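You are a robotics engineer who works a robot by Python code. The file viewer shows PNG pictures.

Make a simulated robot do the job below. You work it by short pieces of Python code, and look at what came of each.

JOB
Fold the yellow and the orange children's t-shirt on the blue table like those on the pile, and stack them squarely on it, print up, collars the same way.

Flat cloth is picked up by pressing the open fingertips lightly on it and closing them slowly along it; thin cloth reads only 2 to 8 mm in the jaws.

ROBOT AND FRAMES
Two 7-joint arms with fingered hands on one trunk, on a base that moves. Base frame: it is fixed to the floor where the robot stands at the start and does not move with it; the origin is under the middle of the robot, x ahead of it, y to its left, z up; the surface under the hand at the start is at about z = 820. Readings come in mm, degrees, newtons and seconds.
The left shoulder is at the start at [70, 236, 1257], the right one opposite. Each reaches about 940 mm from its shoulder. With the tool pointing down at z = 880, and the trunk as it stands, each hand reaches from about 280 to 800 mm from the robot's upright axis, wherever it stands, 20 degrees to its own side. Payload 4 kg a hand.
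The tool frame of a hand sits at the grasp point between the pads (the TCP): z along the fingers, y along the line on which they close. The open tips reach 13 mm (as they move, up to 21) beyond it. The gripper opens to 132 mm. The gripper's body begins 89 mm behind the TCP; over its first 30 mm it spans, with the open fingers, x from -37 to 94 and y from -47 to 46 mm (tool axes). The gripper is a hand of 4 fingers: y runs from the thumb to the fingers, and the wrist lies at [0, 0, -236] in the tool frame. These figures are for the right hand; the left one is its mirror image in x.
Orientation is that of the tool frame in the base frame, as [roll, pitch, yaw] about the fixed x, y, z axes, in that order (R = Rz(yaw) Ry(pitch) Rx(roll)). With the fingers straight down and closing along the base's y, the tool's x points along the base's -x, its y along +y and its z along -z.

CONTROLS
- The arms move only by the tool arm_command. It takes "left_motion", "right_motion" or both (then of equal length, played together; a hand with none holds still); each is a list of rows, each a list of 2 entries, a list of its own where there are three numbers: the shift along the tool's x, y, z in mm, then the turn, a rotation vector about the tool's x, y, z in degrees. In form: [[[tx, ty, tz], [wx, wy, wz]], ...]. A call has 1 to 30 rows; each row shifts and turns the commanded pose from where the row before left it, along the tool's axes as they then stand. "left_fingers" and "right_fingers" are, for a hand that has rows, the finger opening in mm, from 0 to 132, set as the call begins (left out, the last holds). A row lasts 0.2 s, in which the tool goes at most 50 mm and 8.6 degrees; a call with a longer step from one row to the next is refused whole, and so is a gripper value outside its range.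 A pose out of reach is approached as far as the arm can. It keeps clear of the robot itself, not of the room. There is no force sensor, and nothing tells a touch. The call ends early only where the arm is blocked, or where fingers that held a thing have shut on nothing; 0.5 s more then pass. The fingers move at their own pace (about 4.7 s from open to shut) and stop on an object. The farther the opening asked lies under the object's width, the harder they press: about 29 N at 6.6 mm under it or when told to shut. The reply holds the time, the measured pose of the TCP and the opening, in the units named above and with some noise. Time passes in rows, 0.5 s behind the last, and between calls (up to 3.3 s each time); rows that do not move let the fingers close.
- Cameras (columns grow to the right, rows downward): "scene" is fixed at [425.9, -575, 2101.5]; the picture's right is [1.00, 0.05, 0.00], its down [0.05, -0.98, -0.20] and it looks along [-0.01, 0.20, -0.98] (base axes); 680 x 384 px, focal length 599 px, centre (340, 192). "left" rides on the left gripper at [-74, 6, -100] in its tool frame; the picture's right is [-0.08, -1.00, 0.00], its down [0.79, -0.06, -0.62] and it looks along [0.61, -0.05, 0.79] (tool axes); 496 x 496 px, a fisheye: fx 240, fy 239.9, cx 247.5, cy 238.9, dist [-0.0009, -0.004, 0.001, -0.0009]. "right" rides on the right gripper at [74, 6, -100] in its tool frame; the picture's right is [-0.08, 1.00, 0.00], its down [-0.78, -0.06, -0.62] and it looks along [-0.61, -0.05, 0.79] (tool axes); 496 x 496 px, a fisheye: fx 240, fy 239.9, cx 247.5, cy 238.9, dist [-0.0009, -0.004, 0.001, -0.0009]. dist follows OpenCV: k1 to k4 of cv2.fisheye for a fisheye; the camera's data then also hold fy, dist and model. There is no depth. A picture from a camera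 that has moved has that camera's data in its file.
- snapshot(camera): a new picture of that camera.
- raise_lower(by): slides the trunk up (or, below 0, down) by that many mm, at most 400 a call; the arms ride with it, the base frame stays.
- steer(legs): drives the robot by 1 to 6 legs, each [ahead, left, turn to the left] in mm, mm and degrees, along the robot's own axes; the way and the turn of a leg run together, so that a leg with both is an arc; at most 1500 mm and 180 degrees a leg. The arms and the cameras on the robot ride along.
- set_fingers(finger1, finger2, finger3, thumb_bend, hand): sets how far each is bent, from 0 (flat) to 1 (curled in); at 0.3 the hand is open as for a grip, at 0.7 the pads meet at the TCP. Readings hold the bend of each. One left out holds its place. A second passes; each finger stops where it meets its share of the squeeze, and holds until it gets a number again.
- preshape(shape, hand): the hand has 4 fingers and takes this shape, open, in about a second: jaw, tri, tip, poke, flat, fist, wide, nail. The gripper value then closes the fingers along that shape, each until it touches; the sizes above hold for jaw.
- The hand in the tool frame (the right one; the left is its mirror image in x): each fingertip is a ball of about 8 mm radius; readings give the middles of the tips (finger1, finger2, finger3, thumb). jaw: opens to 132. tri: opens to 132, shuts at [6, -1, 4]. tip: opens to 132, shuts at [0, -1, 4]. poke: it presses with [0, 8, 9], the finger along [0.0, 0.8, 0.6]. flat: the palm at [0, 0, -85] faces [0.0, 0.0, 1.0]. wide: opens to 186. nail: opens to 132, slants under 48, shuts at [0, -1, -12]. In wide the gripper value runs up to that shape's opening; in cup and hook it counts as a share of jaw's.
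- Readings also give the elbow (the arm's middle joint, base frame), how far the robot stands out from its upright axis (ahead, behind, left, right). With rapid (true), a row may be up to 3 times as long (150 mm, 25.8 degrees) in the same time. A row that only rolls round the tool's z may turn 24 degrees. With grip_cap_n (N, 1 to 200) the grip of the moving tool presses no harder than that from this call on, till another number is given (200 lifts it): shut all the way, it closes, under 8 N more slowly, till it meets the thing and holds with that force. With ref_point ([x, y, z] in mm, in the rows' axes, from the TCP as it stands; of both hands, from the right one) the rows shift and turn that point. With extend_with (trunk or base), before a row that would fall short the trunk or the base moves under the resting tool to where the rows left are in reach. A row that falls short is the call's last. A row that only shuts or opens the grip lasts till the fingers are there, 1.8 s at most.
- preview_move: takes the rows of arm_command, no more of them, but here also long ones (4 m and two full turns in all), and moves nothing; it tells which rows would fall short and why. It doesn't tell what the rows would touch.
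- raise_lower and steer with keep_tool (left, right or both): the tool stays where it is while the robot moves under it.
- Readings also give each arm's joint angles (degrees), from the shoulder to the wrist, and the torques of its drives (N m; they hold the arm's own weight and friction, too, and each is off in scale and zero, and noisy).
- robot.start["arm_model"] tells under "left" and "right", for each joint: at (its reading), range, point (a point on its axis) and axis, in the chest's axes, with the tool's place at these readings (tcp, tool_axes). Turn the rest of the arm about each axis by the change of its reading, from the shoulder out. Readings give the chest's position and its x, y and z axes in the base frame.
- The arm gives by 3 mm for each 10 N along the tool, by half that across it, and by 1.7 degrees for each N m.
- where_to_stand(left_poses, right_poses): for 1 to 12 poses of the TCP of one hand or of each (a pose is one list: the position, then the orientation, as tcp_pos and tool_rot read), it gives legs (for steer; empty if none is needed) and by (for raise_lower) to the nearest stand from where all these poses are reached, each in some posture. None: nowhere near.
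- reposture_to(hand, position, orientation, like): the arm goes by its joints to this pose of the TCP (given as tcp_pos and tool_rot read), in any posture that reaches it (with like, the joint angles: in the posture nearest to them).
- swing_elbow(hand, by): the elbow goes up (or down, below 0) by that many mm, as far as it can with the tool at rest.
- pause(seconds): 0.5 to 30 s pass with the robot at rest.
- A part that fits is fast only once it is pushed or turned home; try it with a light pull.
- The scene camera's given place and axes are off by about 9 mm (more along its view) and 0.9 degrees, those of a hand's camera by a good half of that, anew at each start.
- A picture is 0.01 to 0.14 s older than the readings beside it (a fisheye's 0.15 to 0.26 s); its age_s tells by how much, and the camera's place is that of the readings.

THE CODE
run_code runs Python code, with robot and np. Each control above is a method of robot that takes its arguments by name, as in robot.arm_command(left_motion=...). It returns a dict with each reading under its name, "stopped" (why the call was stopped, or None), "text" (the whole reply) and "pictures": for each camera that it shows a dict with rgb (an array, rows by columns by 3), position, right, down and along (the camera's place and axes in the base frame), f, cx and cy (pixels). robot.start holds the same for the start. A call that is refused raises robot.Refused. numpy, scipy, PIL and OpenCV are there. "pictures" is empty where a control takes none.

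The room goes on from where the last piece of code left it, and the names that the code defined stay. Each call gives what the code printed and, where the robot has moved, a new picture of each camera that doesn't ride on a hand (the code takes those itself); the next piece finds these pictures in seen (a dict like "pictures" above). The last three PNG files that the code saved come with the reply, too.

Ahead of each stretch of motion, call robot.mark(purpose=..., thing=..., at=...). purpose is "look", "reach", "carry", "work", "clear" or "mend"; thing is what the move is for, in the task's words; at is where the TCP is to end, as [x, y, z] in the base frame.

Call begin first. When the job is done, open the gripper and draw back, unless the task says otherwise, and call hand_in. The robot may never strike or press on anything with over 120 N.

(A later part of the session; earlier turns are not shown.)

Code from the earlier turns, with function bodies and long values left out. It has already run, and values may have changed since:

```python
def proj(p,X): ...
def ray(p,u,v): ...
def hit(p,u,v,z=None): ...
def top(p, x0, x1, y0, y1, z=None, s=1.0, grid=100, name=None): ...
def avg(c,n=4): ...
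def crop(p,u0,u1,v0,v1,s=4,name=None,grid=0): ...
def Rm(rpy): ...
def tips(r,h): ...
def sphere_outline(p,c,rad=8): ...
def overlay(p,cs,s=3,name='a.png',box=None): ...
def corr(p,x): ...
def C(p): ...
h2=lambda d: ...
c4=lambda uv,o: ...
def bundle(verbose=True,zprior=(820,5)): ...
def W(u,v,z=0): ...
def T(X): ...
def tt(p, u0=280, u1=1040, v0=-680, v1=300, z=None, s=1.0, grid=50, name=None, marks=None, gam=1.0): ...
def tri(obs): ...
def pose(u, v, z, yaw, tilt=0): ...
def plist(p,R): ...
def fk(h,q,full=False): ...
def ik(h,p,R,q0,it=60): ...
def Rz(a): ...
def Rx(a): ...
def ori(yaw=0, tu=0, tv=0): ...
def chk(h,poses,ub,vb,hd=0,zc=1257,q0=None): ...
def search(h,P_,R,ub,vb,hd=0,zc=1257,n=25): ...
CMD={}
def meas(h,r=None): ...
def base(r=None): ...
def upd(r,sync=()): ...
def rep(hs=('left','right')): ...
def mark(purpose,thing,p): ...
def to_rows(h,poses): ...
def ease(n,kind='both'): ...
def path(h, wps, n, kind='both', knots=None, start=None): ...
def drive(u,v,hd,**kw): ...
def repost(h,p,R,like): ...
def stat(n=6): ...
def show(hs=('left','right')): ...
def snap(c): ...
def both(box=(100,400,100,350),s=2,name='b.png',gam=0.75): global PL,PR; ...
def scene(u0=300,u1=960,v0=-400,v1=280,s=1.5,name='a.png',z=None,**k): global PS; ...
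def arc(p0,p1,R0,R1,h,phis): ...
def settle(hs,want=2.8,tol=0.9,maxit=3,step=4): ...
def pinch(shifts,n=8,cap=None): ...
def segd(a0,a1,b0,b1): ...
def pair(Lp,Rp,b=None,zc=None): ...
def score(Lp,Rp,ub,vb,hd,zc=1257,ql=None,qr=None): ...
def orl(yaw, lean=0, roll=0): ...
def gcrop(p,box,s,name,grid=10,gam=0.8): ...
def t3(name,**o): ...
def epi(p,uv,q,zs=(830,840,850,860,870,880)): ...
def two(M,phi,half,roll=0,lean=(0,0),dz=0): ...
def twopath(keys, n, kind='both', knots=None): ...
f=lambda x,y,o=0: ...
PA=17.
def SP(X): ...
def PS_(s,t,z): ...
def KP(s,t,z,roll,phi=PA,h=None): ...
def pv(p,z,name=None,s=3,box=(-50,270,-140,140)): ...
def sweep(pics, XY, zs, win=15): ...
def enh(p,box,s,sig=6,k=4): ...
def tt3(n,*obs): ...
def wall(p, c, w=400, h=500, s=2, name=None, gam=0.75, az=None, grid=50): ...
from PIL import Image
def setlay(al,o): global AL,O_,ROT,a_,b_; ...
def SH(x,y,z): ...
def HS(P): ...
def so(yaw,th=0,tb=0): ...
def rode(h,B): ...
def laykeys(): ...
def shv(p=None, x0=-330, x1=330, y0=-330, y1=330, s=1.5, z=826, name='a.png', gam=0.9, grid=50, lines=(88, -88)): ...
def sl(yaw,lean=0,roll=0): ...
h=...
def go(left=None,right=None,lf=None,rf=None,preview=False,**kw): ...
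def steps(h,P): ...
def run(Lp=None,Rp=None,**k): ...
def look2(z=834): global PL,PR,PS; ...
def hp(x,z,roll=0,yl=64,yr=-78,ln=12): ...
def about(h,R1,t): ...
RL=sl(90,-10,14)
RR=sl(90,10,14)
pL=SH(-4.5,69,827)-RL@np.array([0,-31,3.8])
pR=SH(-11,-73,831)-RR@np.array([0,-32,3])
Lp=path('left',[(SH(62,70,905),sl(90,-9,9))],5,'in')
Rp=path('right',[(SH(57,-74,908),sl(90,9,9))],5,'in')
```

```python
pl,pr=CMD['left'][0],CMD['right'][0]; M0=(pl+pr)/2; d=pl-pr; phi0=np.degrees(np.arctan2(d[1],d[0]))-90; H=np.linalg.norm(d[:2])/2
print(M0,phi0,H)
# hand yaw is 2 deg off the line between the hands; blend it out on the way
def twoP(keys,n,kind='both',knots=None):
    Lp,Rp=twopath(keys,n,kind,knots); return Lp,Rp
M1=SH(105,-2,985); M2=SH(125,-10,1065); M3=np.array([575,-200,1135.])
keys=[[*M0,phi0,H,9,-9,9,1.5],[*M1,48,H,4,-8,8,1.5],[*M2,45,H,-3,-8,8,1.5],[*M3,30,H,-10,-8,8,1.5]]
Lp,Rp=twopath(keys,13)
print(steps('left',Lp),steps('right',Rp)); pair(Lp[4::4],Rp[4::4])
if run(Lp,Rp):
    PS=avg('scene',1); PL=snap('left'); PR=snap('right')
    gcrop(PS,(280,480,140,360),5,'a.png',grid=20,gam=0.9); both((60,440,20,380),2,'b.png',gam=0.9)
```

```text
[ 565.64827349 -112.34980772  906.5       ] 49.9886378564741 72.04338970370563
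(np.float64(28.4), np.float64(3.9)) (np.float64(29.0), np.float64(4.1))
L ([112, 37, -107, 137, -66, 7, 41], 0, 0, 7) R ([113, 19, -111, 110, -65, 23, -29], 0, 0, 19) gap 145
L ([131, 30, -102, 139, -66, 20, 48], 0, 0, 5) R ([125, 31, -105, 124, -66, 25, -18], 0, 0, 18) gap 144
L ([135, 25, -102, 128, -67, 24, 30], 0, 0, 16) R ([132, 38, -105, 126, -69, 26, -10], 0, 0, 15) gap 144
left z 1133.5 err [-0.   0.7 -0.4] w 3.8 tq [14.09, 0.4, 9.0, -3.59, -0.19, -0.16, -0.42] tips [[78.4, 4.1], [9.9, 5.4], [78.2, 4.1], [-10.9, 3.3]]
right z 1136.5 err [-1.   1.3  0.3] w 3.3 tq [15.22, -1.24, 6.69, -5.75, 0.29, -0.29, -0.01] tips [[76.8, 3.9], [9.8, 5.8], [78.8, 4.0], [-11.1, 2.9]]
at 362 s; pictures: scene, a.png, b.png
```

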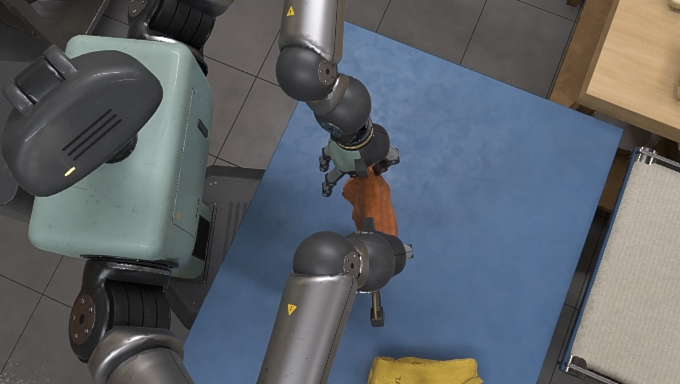

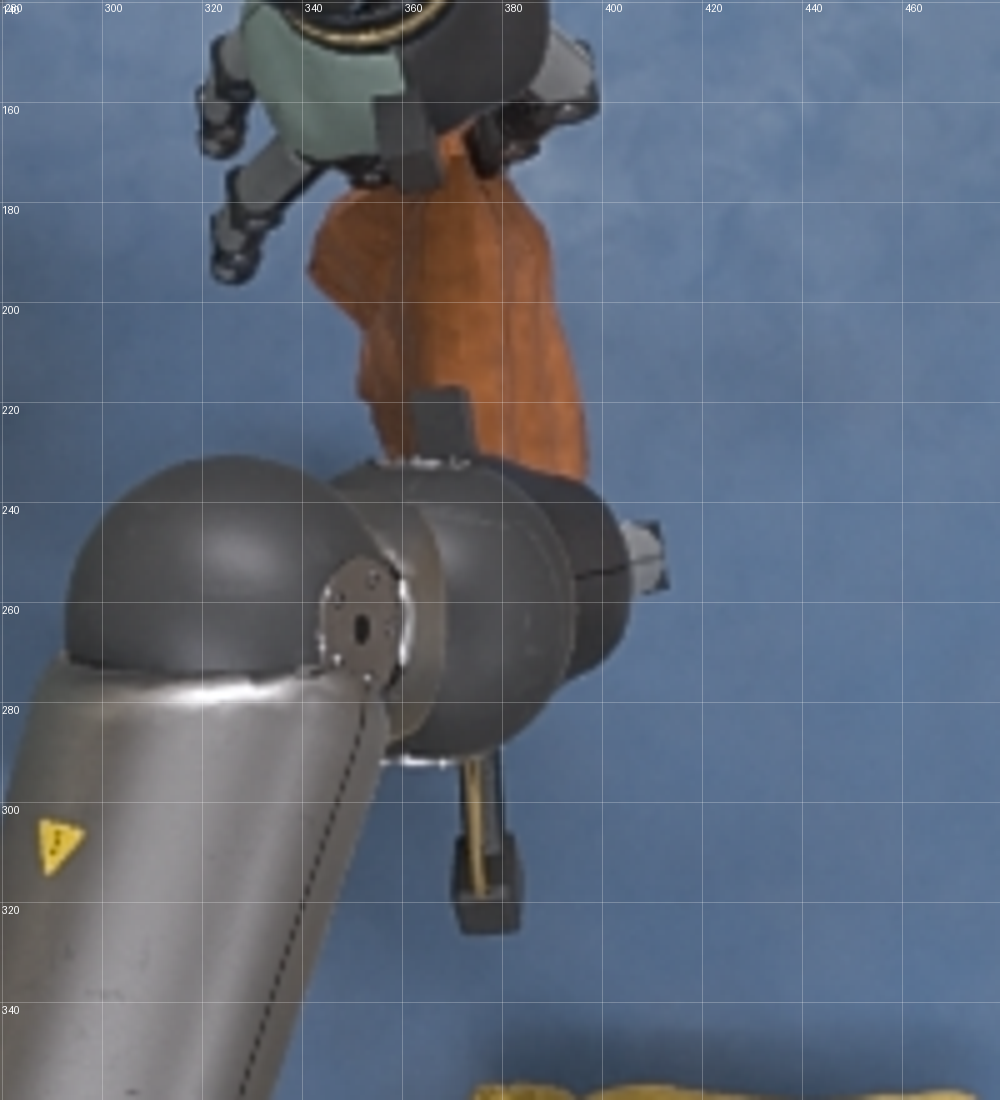

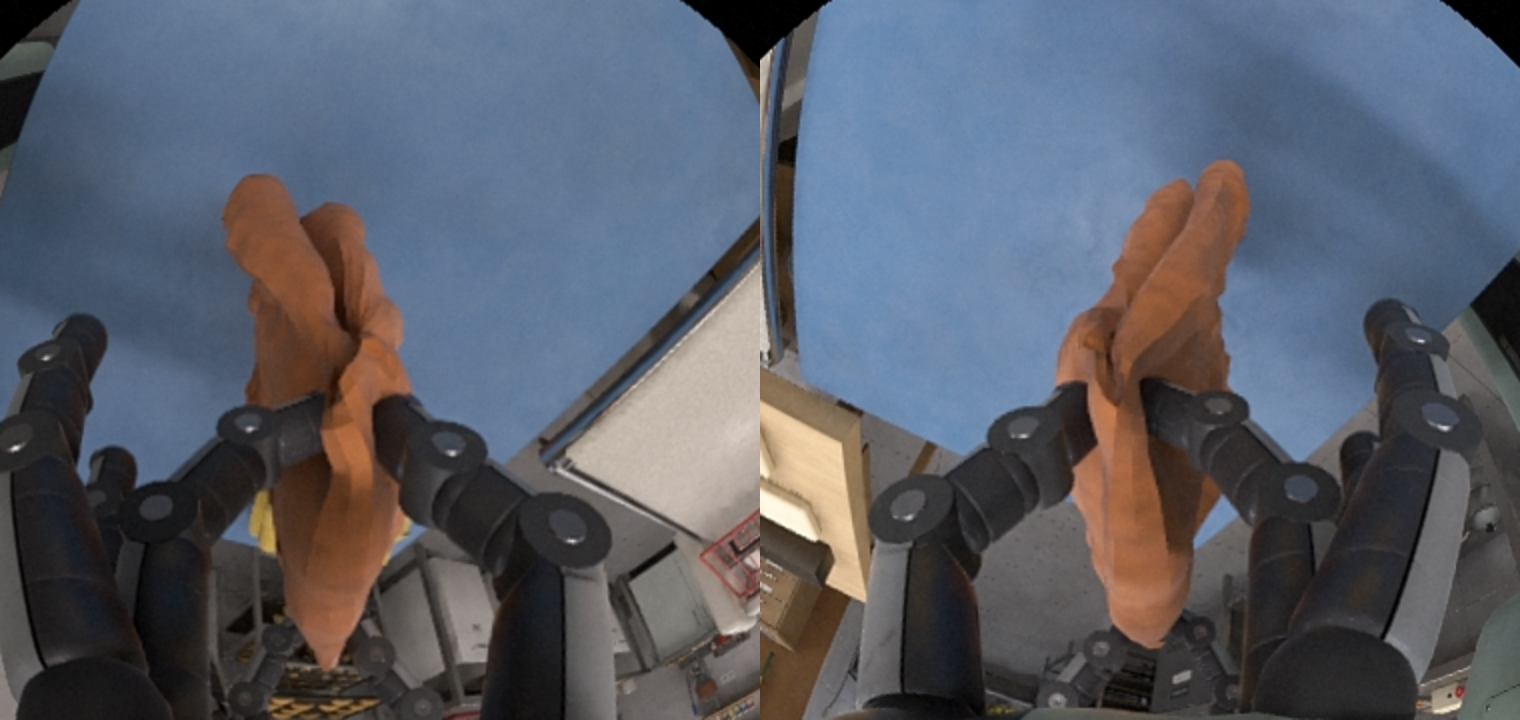

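```python
mark('carry','orange t-shirt',PS_(200,-6,1100))
r=drive(188,-480,9); print(base(),r['stopped']); show(['left','right'])
pl,pr=CMD['left'][0],CMD['right'][0]; M0=(pl+pr)/2; d=pl-pr; phi0=np.degrees(np.arctan2(d[1],d[0]))-90
print(SP(M0).round(0),phi0,np.linalg.norm(d[:2])/2,d[2])
```

```text
(np.float64(189.68533928681808), np.float64(-483.9016966901902), 8.900000000000002) None
left z 1132.8 err [0. 0. 0.] w 3.9 tq [15.1, -0.47, 8.68, -2.62, -0.27, -0.1, -0.26] tips [[78.4, 4.1], [9.9, 5.4], [78.2, 4.1], [-10.9, 3.3]]
right z 1136.8 err [0. 0. 0.] w 3.3 tq [15.1, -1.54, 6.55, -5.84, 0.3, -0.23, -0.06] tips [[76.8, 3.9], [9.8, 5.8], [78.8, 4.0], [-11.1, 2.9]]
[ -75.   77. 1135.] 21.120492413838562 71.55295241986875 -4.0
at 365 s; pictures: scene
```

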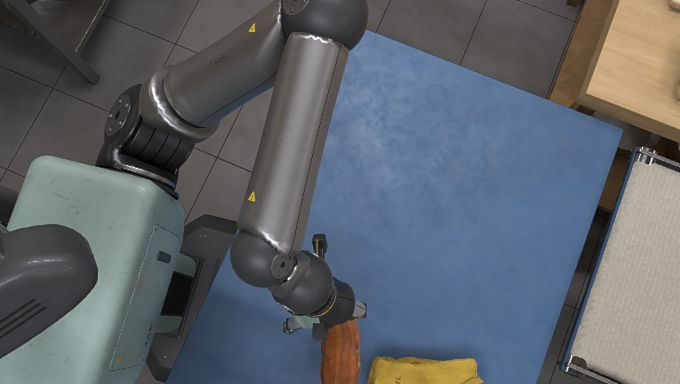

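```python
PL=avg('left',2); PR=avg('right',2); PS=avg('scene',2)
A=gcrop(PL,(130,330,80,380),3,None,grid=20,gam=0.9); B=gcrop(PR,(150,350,80,380),3,None,grid=20,gam=0.9)
Image.fromarray(np.hstack([np.array(A),np.array(B)])).save('a.png')
Image.fromarray(np.hstack([PL['rgb'],PR['rgb']])).resize((1600,800),Image.LANCZOS).save('b.png')
```

```text
at 368 s; pictures: a.png, b.png
```

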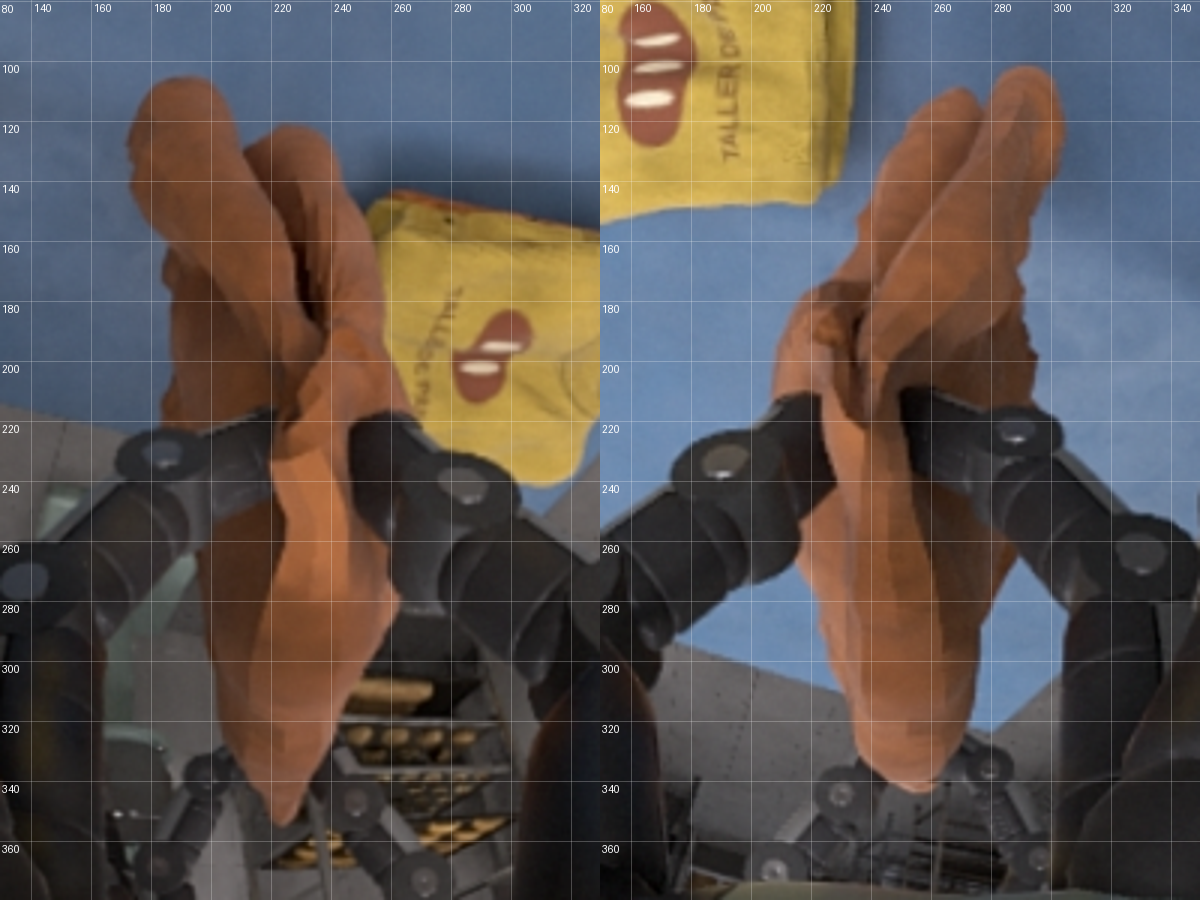

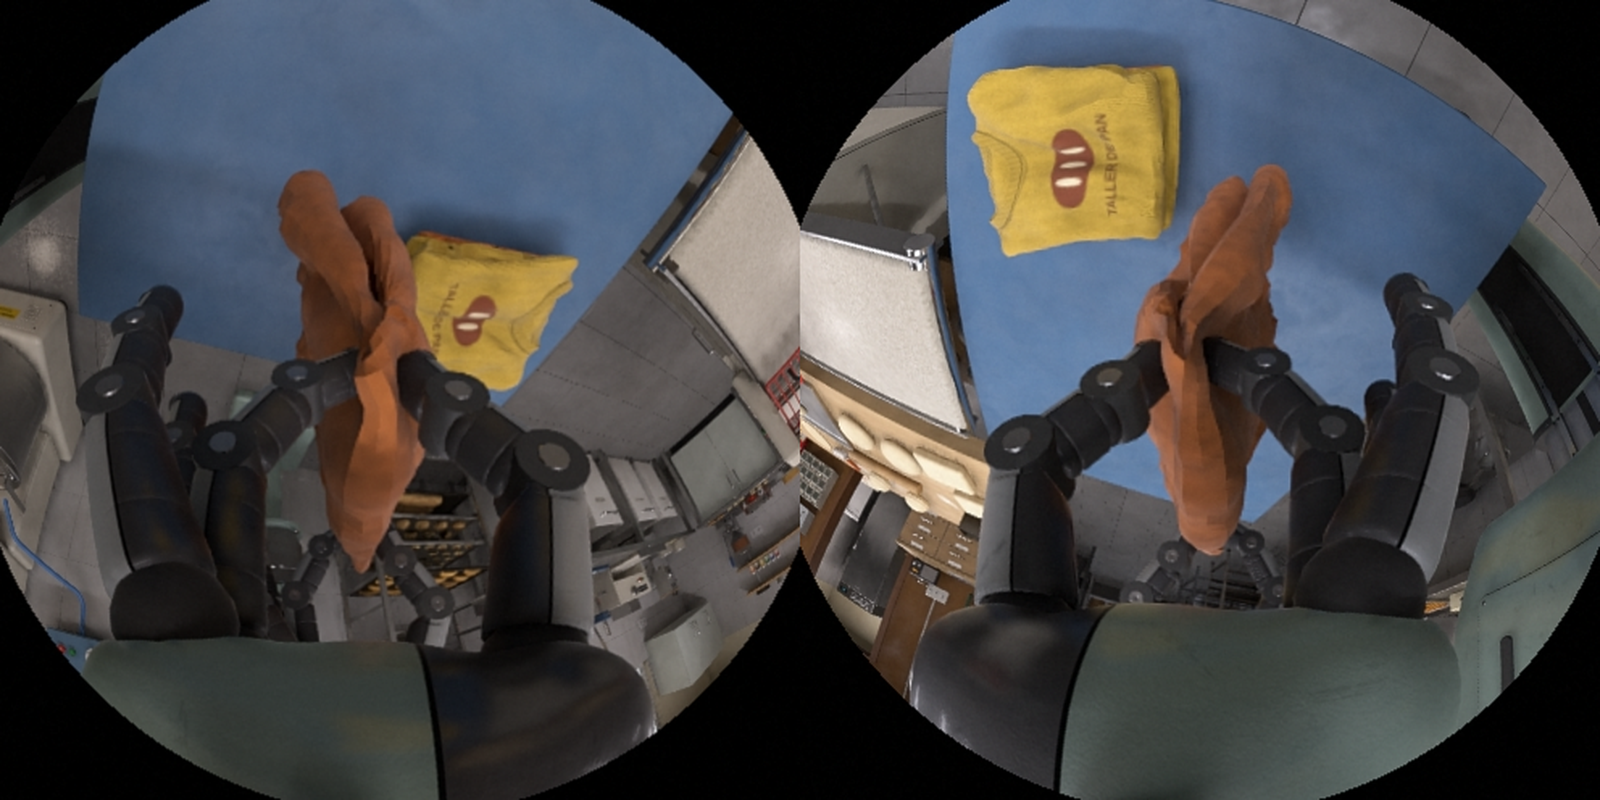

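```python
f_=np.array([np.cos(np.radians(phi0)),np.sin(np.radians(phi0)),0]); e_=np.array([-f_[1],f_[0],0])
def rel(P): d=P-M0; return [round(d@f_),round(d@e_),round(d[2])]
for nm,p,xy in [('hemL',PL,(191,108)),('shL',PL,(227,123)),('hemR',PR,(292,104)),('shR',PR,(269,111))]:
    print(nm,[rel(T(hit(C(p),*xy,z))) for z in (945,960,975,990)])
# pile features by stereo
def sp3(nm,l,r):
    X,e=tri([(PL,l),(PR,r)]); print(nm,SP(T(X)).round(0),e)
gcrop(PL,(240,370,130,250),7,'a.png',grid=10,gam=0.9); gcrop(PR,(95,245,30,170),6,'b.png',grid=10,gam=0.9)
```

```text
hemL [[-28, 90, -190], [-28, 94, -175], [-27, 98, -160], [-27, 102, -145]]
shL [[14, 71, -190], [12, 76, -175], [10, 81, -160], [8, 86, -145]]
hemR [[-27, -90, -190], [-27, -94, -175], [-27, -97, -160], [-27, -101, -145]]
shR [[0, -81, -190], [-2, -85, -175], [-3, -89, -160], [-4, -93, -145]]
at 368 s; pictures: a.png, b.png
```

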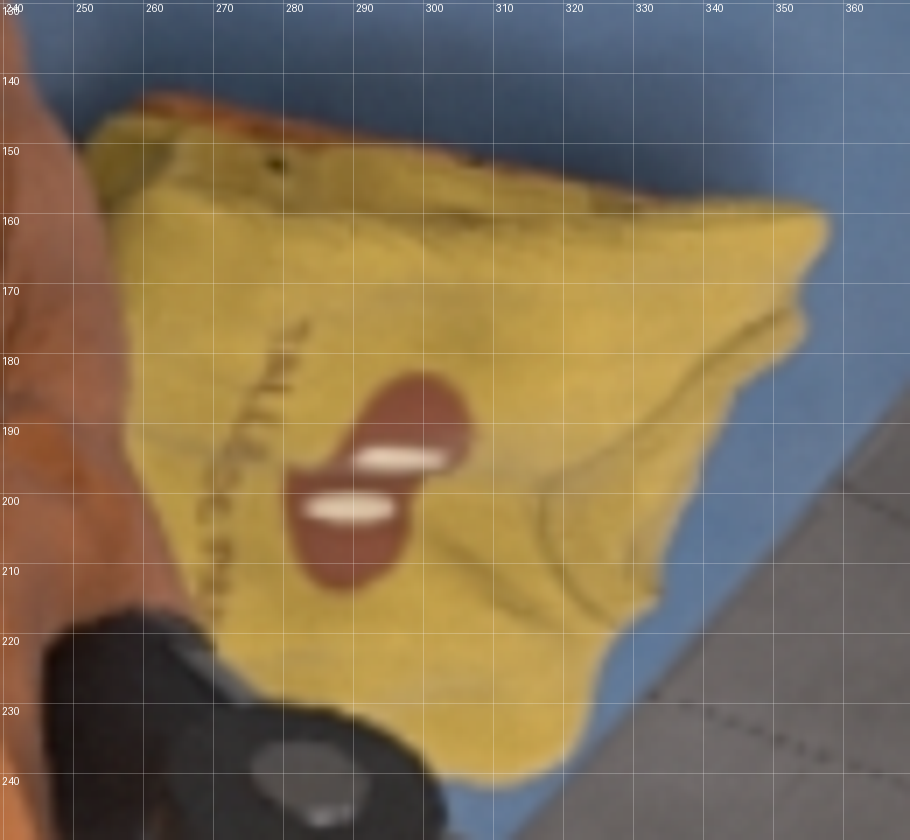

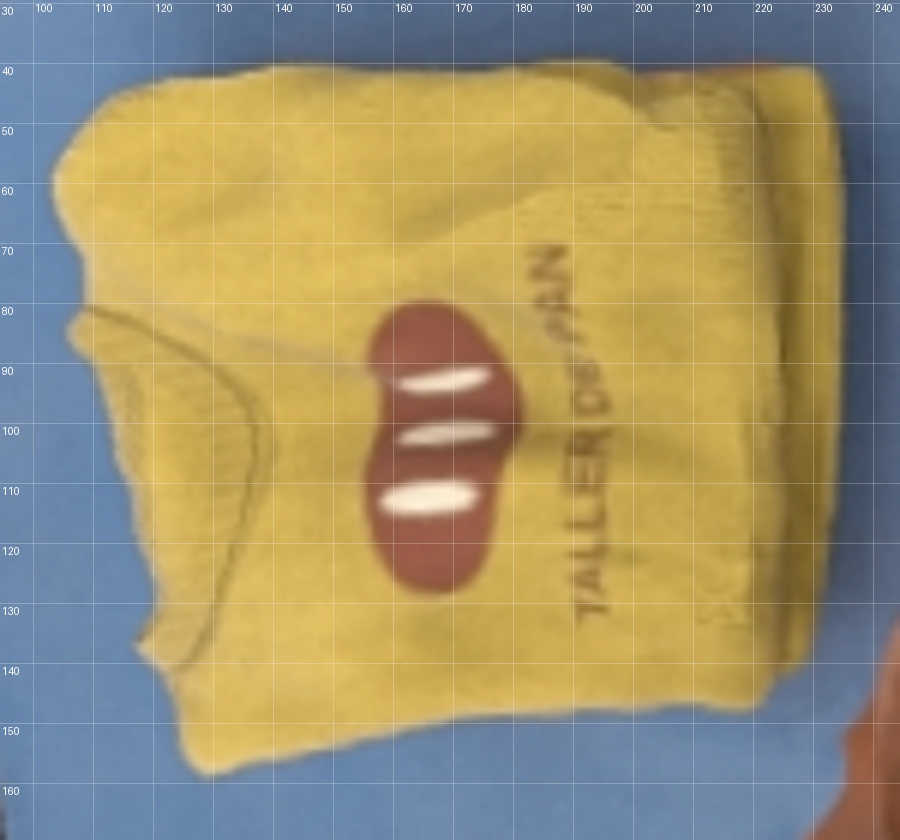

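```python
sp3('stripe1',(296.5,195),(166,112.5))
sp3('stripe3',(289.5,202),(168.5,93))
sp3('T',(280.5,176),(193,131.5))
sp3('collarL',(354.5,177),(117,137))
sp3('collarR',(334,215),(105.5,85))
sp3('shoulderL',(357.5,161),(127,158))
sp3('shoulderR',(318,239),(108,50))
sp3('neck',(317,202),(137,103))
for nm,xy,z in [('ref fold R',(231,43),848),('ref fold mid',(234.5,90),848),('ref fold L',(227,141),848),('yel fold R',(222,47),872),('yel fold mid',(224,95),872),('yel fold L',(220,147),875)]: print(nm,SP(T(hit(C(PR),*xy,z))).round(0))
```

```text
stripe1 [ 88.  12. 890.] [3.5, 3.5]
stripe3 [ 87. -16. 874.] [3.1, 3.1]
T [ 48.  47. 888.] [3.7, 3.7]
collarL [215.  55. 869.] [3.3, 3.3]
collarR [213. -51. 867.] [3.9, 3.9]
shoulderL [195.  96. 881.] [3.8, 3.8]
shoulderR [ 186. -112.  881.] [0.6, 0.6]
neck [144.  -8. 880.] [3.6, 3.6]
ref fold R [ -5. -87. 848.]
ref fold mid [ -8. -10. 848.]
ref fold L [  8.  81. 848.]
yel fold R [  2. -81. 872.]
yel fold mid [  3.  -7. 872.]
yel fold L [ 14.  81. 875.]
at 368 s; pictures: none, as the robot has not moved
```

```python
H=71.8
def KO(s,t,z,roll,phi=PA): return [*PS_(s,t,z),phi,H,roll,-8,8,2]
k0=[*M0,phi0,H,-10,-8,8,2]
Lp,Rp=twopath([k0,KO(90,15,1135,-17),KO(205,-4,1118,-23),KO(238,-5,1088,-25)],12)
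L2,R2=twopath([KO(238,-5,1088,-25),KO(228,-5,1068,-25),KO(198,-5,1058,-26),KO(130,-5,1018,-29),KO(85,-5,978,-32),KO(56,-5,945,-34)],14)
Lp+=L2; Rp+=R2
print(steps('left',Lp),steps('right',Rp)); pair(Lp[5::5],Rp[5::5])
mark('carry','orange t-shirt',PS_(33,-77,910))
if run(Lp,Rp):
    PL=avg('left',2); PR=avg('right',2)
    Image.fromarray(np.hstack([pv(PL,895,s=2.4),pv(PR,895,s=2.4)])).save('a.png')
    Image.fromarray(np.hstack([PL['rgb'],PR['rgb']])).resize((1800,900),Image.LANCZOS).save('b.png')
```

```text
(np.float64(39.0), np.float64(1.9)) (np.float64(38.9), np.float64(1.9))
L ([128, 14, -110, 97, -67, 18, 3], 0, 0, 17) R ([125, 34, -110, 100, -69, 19, -30], 0, 0, 15) gap 137
L ([113, 5, -109, 65, -67, 8, -19], 0, 0, 17) R ([111, 24, -106, 69, -65, 12, -49], 0, 0, 19) gap 132
L ([109, 9, -107, 77, -67, -1, -13], 0, 0, 17) R ([106, 31, -102, 82, -64, 2, -46], 0, 0, 20) gap 138
L ([108, 11, -110, 101, -67, -17, 8], 0, 0, 17) R ([97, 46, -97, 109, -62, -16, -38], 0, 0, 22) gap 149
L ([104, 7, -114, 109, -69, -29, 20], 0, 0, 15) R ([84, 53, -92, 120, -58, -30, -40], 0, 0, 24) gap 150
left z 943.0 err [0.3 0.6 0.6] w 4.2 tq [19.95, 2.06, 9.76, -0.68, -0.57, -0.38, -0.3] tips [[78.4, 4.1], [9.9, 5.4], [78.2, 4.1], [-10.9, 3.3]]
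right z 947.0 err [ 0.6 -0.  -0.6] w 3.4 tq [18.28, -0.9, 8.09, -1.42, 0.84, -0.47, -0.08] tips [[76.8, 3.9], [9.9, 5.0], [78.8, 4.0], [-11.1, 2.9]]
at 376 s; pictures: scene, a.png, b.png
```

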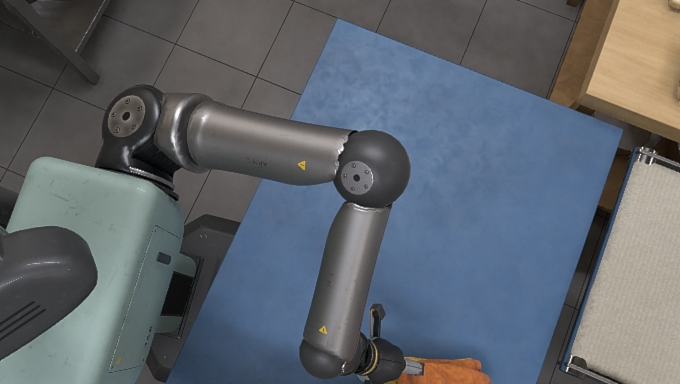

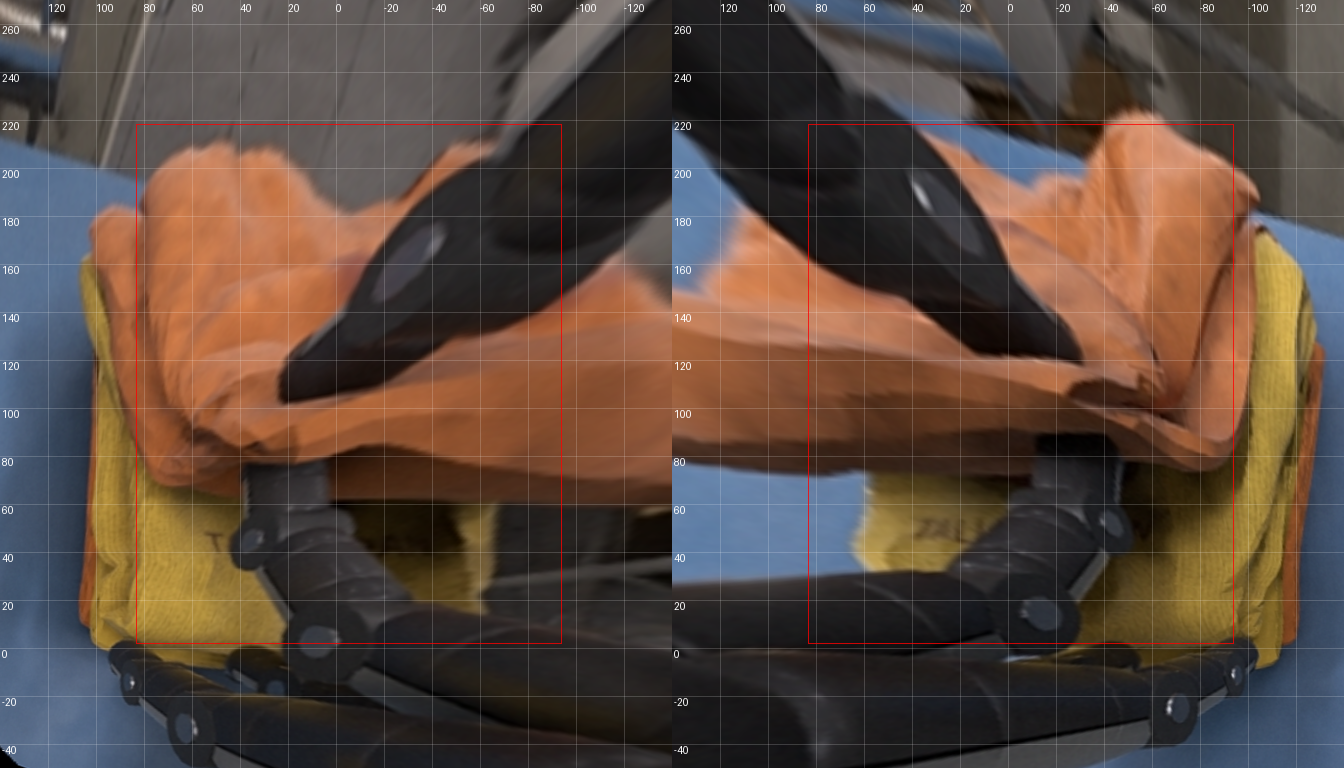

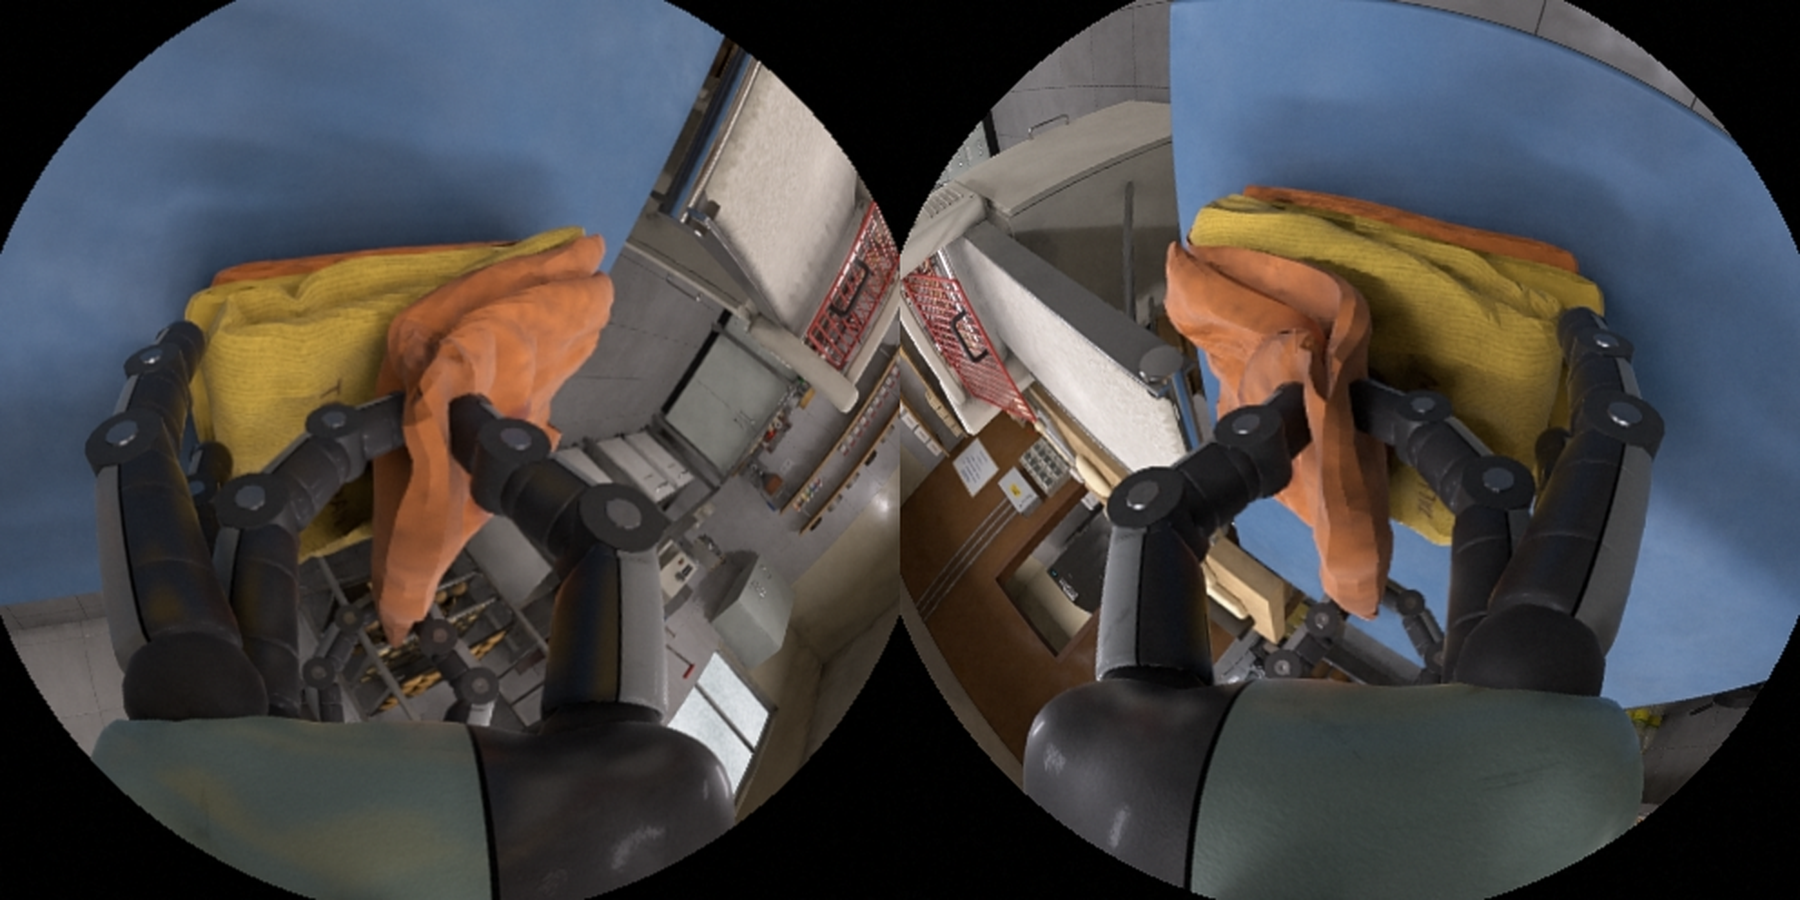

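```python
PS=avg('scene',4)
gcrop(PS,(380,510,340,384),10,'a.png',grid=10,gam=0.9)
pv(PS,900,'b.png',s=4,box=(-30,270,0,140))
```

```text
at 376 s; pictures: a.png, b.png
```

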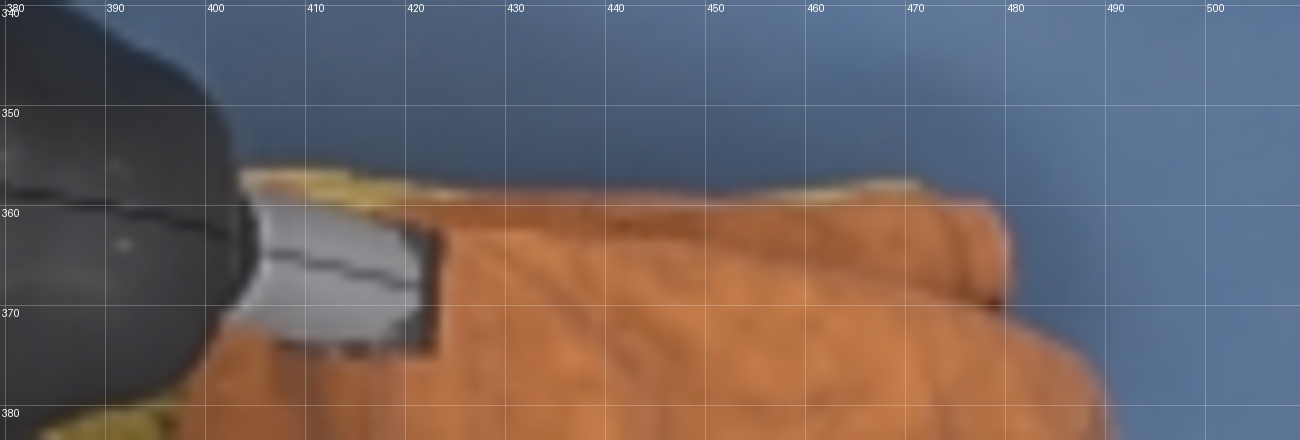

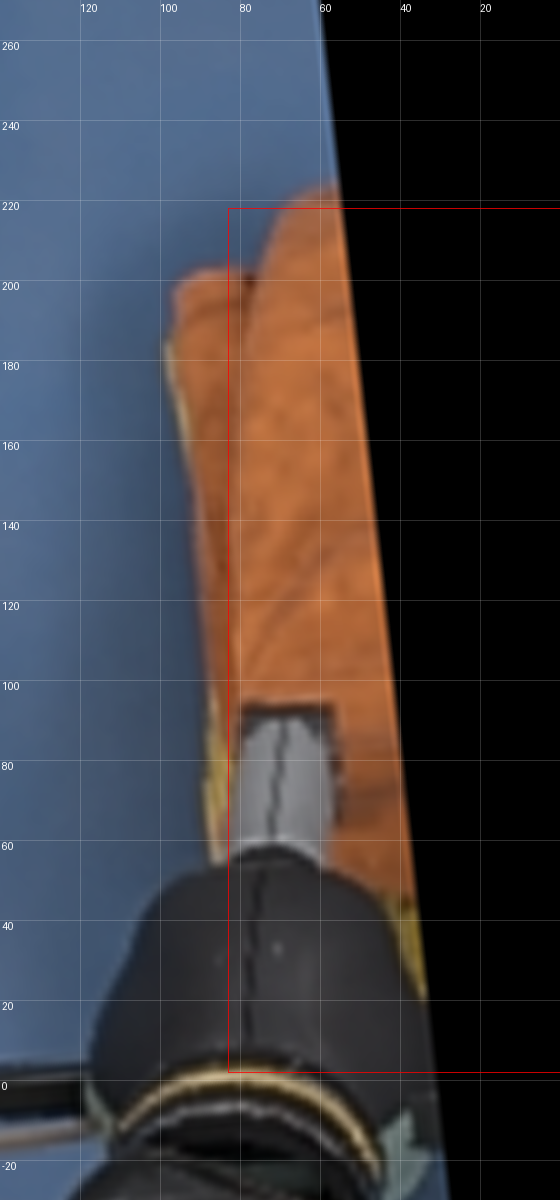

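```python
Lp,Rp=twopath([KO(56,-5,945,-34),KO(38,-5,925,-37),KO(23,-5,908,-40)],6,'out')
if run(Lp,Rp):
    PL=avg('left',2); PR=avg('right',2); PS=avg('scene',3)
    pv(PS,900,'a.png',s=3,box=(-30,270,0,140))
    Image.fromarray(np.hstack([PL['rgb'],PR['rgb']])).resize((1800,900),Image.LANCZOS).save('b.png')
    Image.fromarray(np.hstack([pv(PL,895,s=2.4),pv(PR,895,s=2.4)])).save('c.png')
```

```text
left z 906.0 err [0.7 0.5 1.1] w 4.2 tq [18.96, 2.28, 9.16, 0.64, -0.88, -0.4, -0.31] tips [[78.4, 4.1], [9.9, 5.4], [78.2, 4.1], [-10.9, 3.3]]
right z 910.0 err [0.1 0.8 0.6] w 3.4 tq [16.49, -0.61, 7.32, 1.0, 0.93, -0.48, -0.01] tips [[76.8, 3.9], [9.9, 5.0], [78.8, 4.0], [-11.1, 2.9]]
at 381 s; pictures: scene, a.png, b.png, c.png
```

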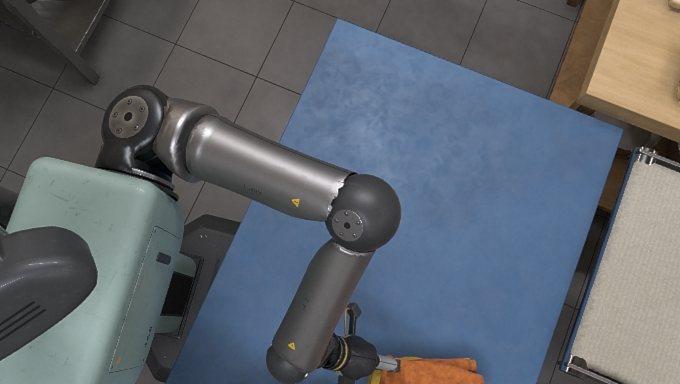

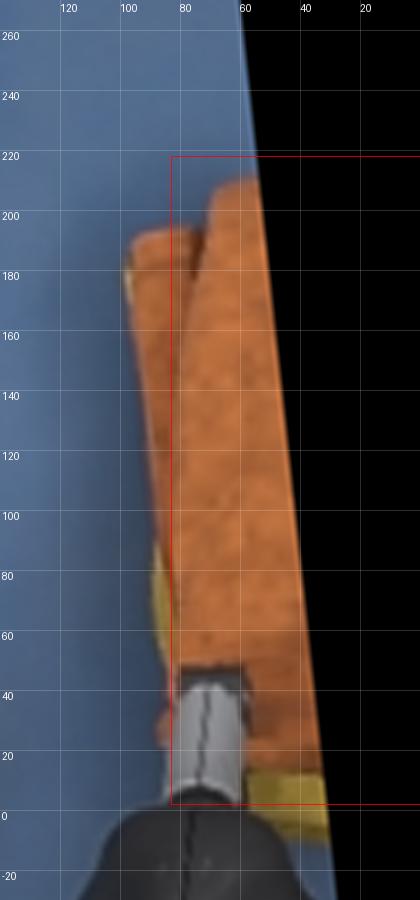

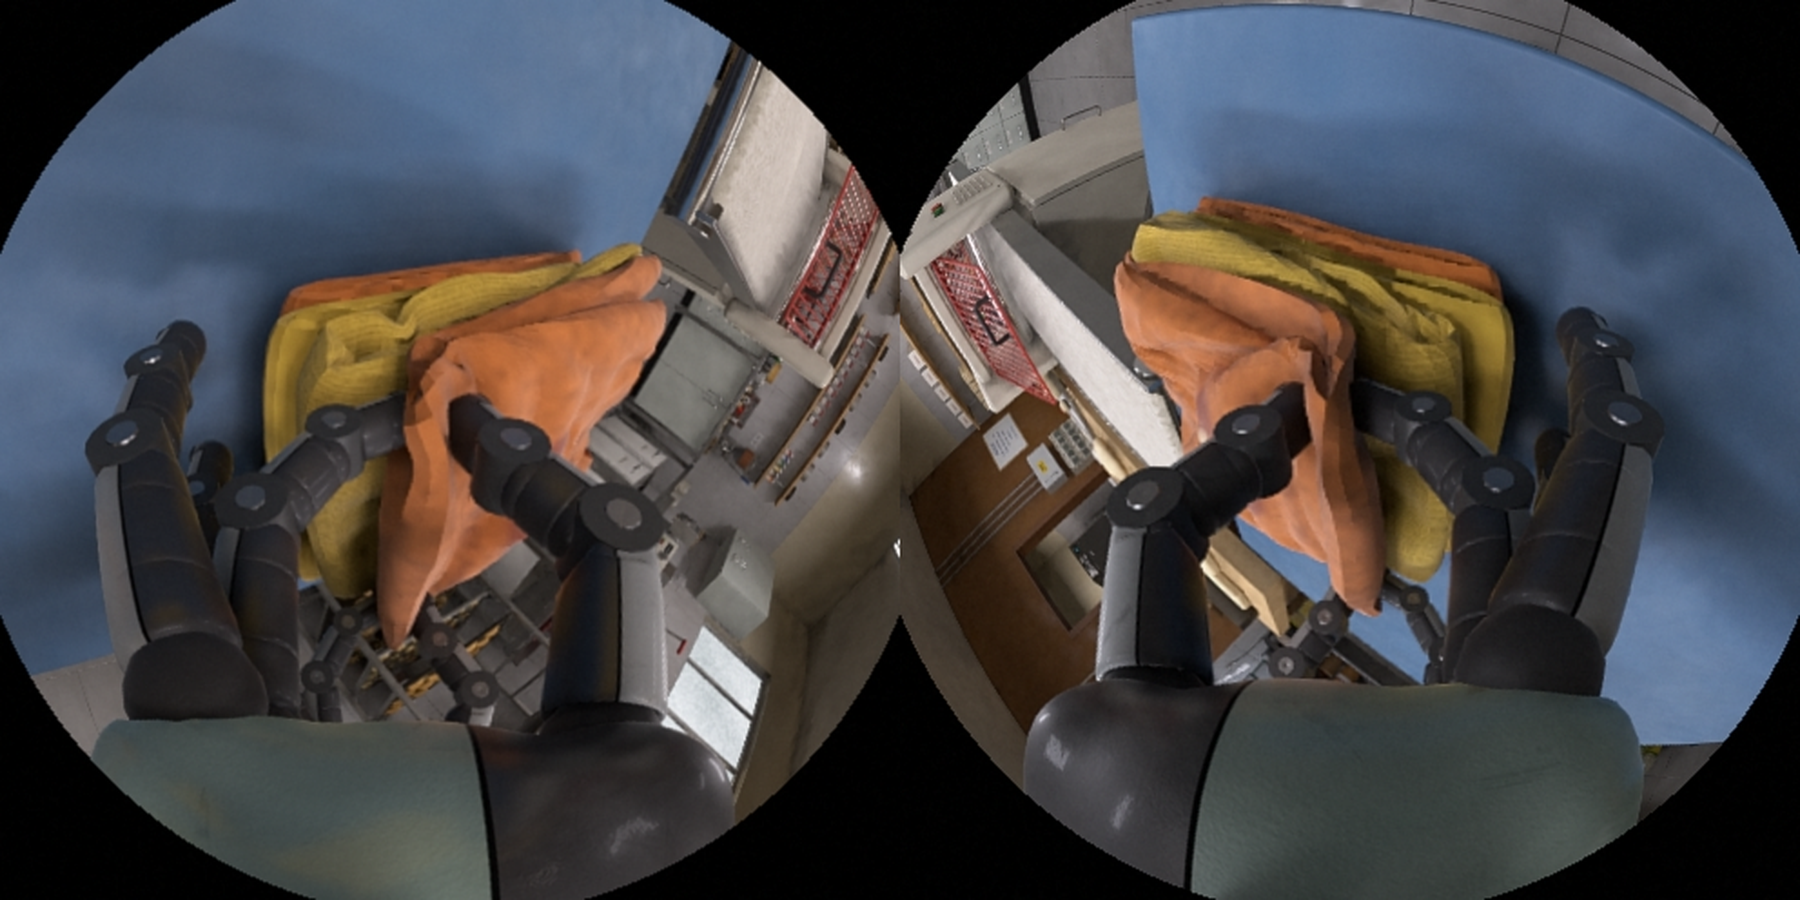

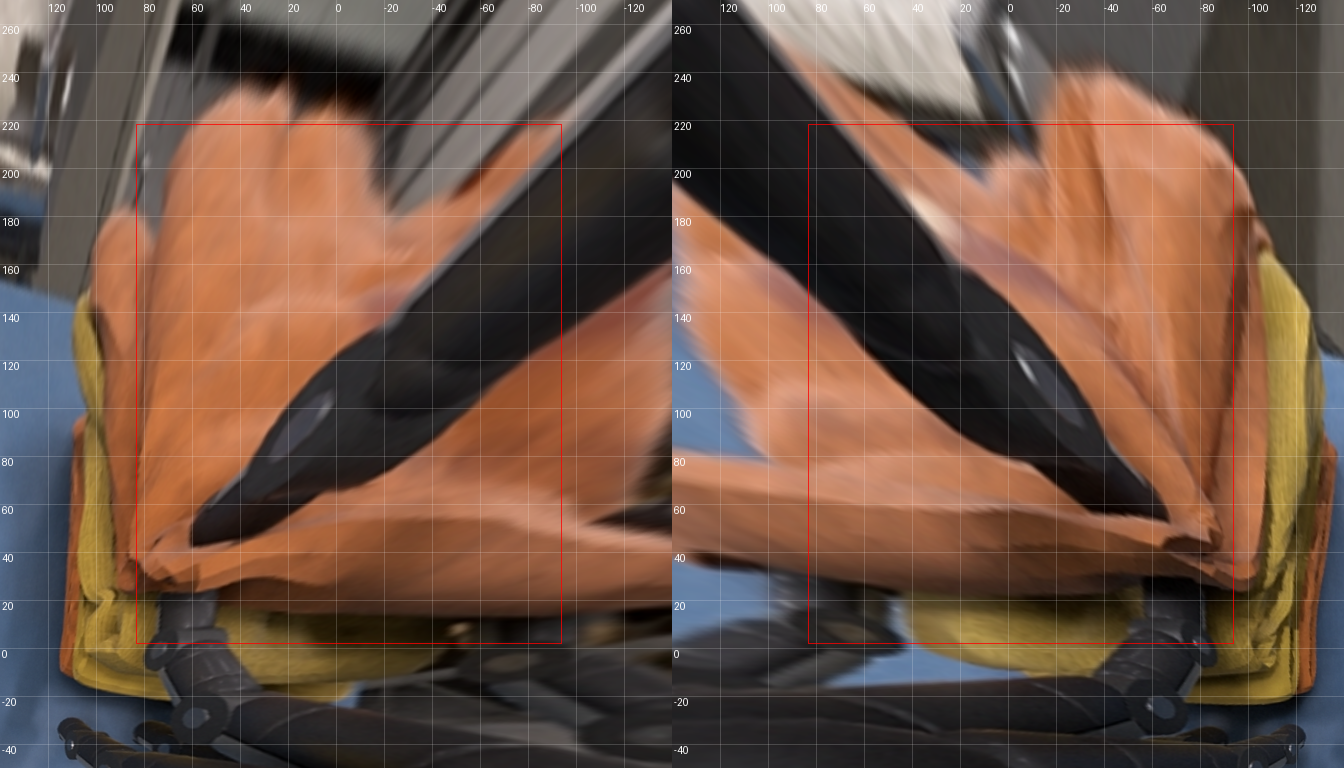

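```python
mark('clear','orange t-shirt',PS_(-60,-77,985))
La,Ra=twopath([KO(23,-5,908,-40),KO(30,-5,914,-40)],4,'lin')
La.append(La[-1]); Ra.append(Ra[-1])
Lb,Rb=twopath([KO(30,-5,914,-40),KO(10,-5,914,-40),KO(-6,-5,909,-40),KO(-28,-5,908,-40),KO(-48,-5,925,-36),KO(-45,-5,1000,-18,h if False else PA)],14,knots=[0,.17,.32,.5,.68,1])
if run(La+Lb,Ra+Rb,lf=24,rf=24):
    PL=avg('left',3); PR=avg('right',3); PS=avg('scene',3)
    Image.fromarray(np.hstack([PL['rgb'],PR['rgb']])).resize((1800,900),Image.LANCZOS).save('b.png')
    Image.fromarray(np.hstack([pv(PL,905,s=2.4),pv(PR,905,s=2.4)])).save('a.png')
```

```text
left z 998.0 err [ 0.1  1.5 -0.4] w 9.8 tq [17.5, 2.13, 10.29, -0.93, -0.2, -0.32, -0.3] tips [[98.2, -8.1], [12.6, 5.0], [101.6, -11.1], [-15.0, 4.0]]
right z 1002.0 err [0.5 0.8 0.2] w 13.3 tq [15.12, -2.27, 7.49, -2.2, 0.47, -0.36, -0.04] tips [[99.6, -11.1], [14.0, 4.7], [96.3, -7.0], [-14.7, 3.6]]
at 387 s; pictures: scene, b.png, a.png
```

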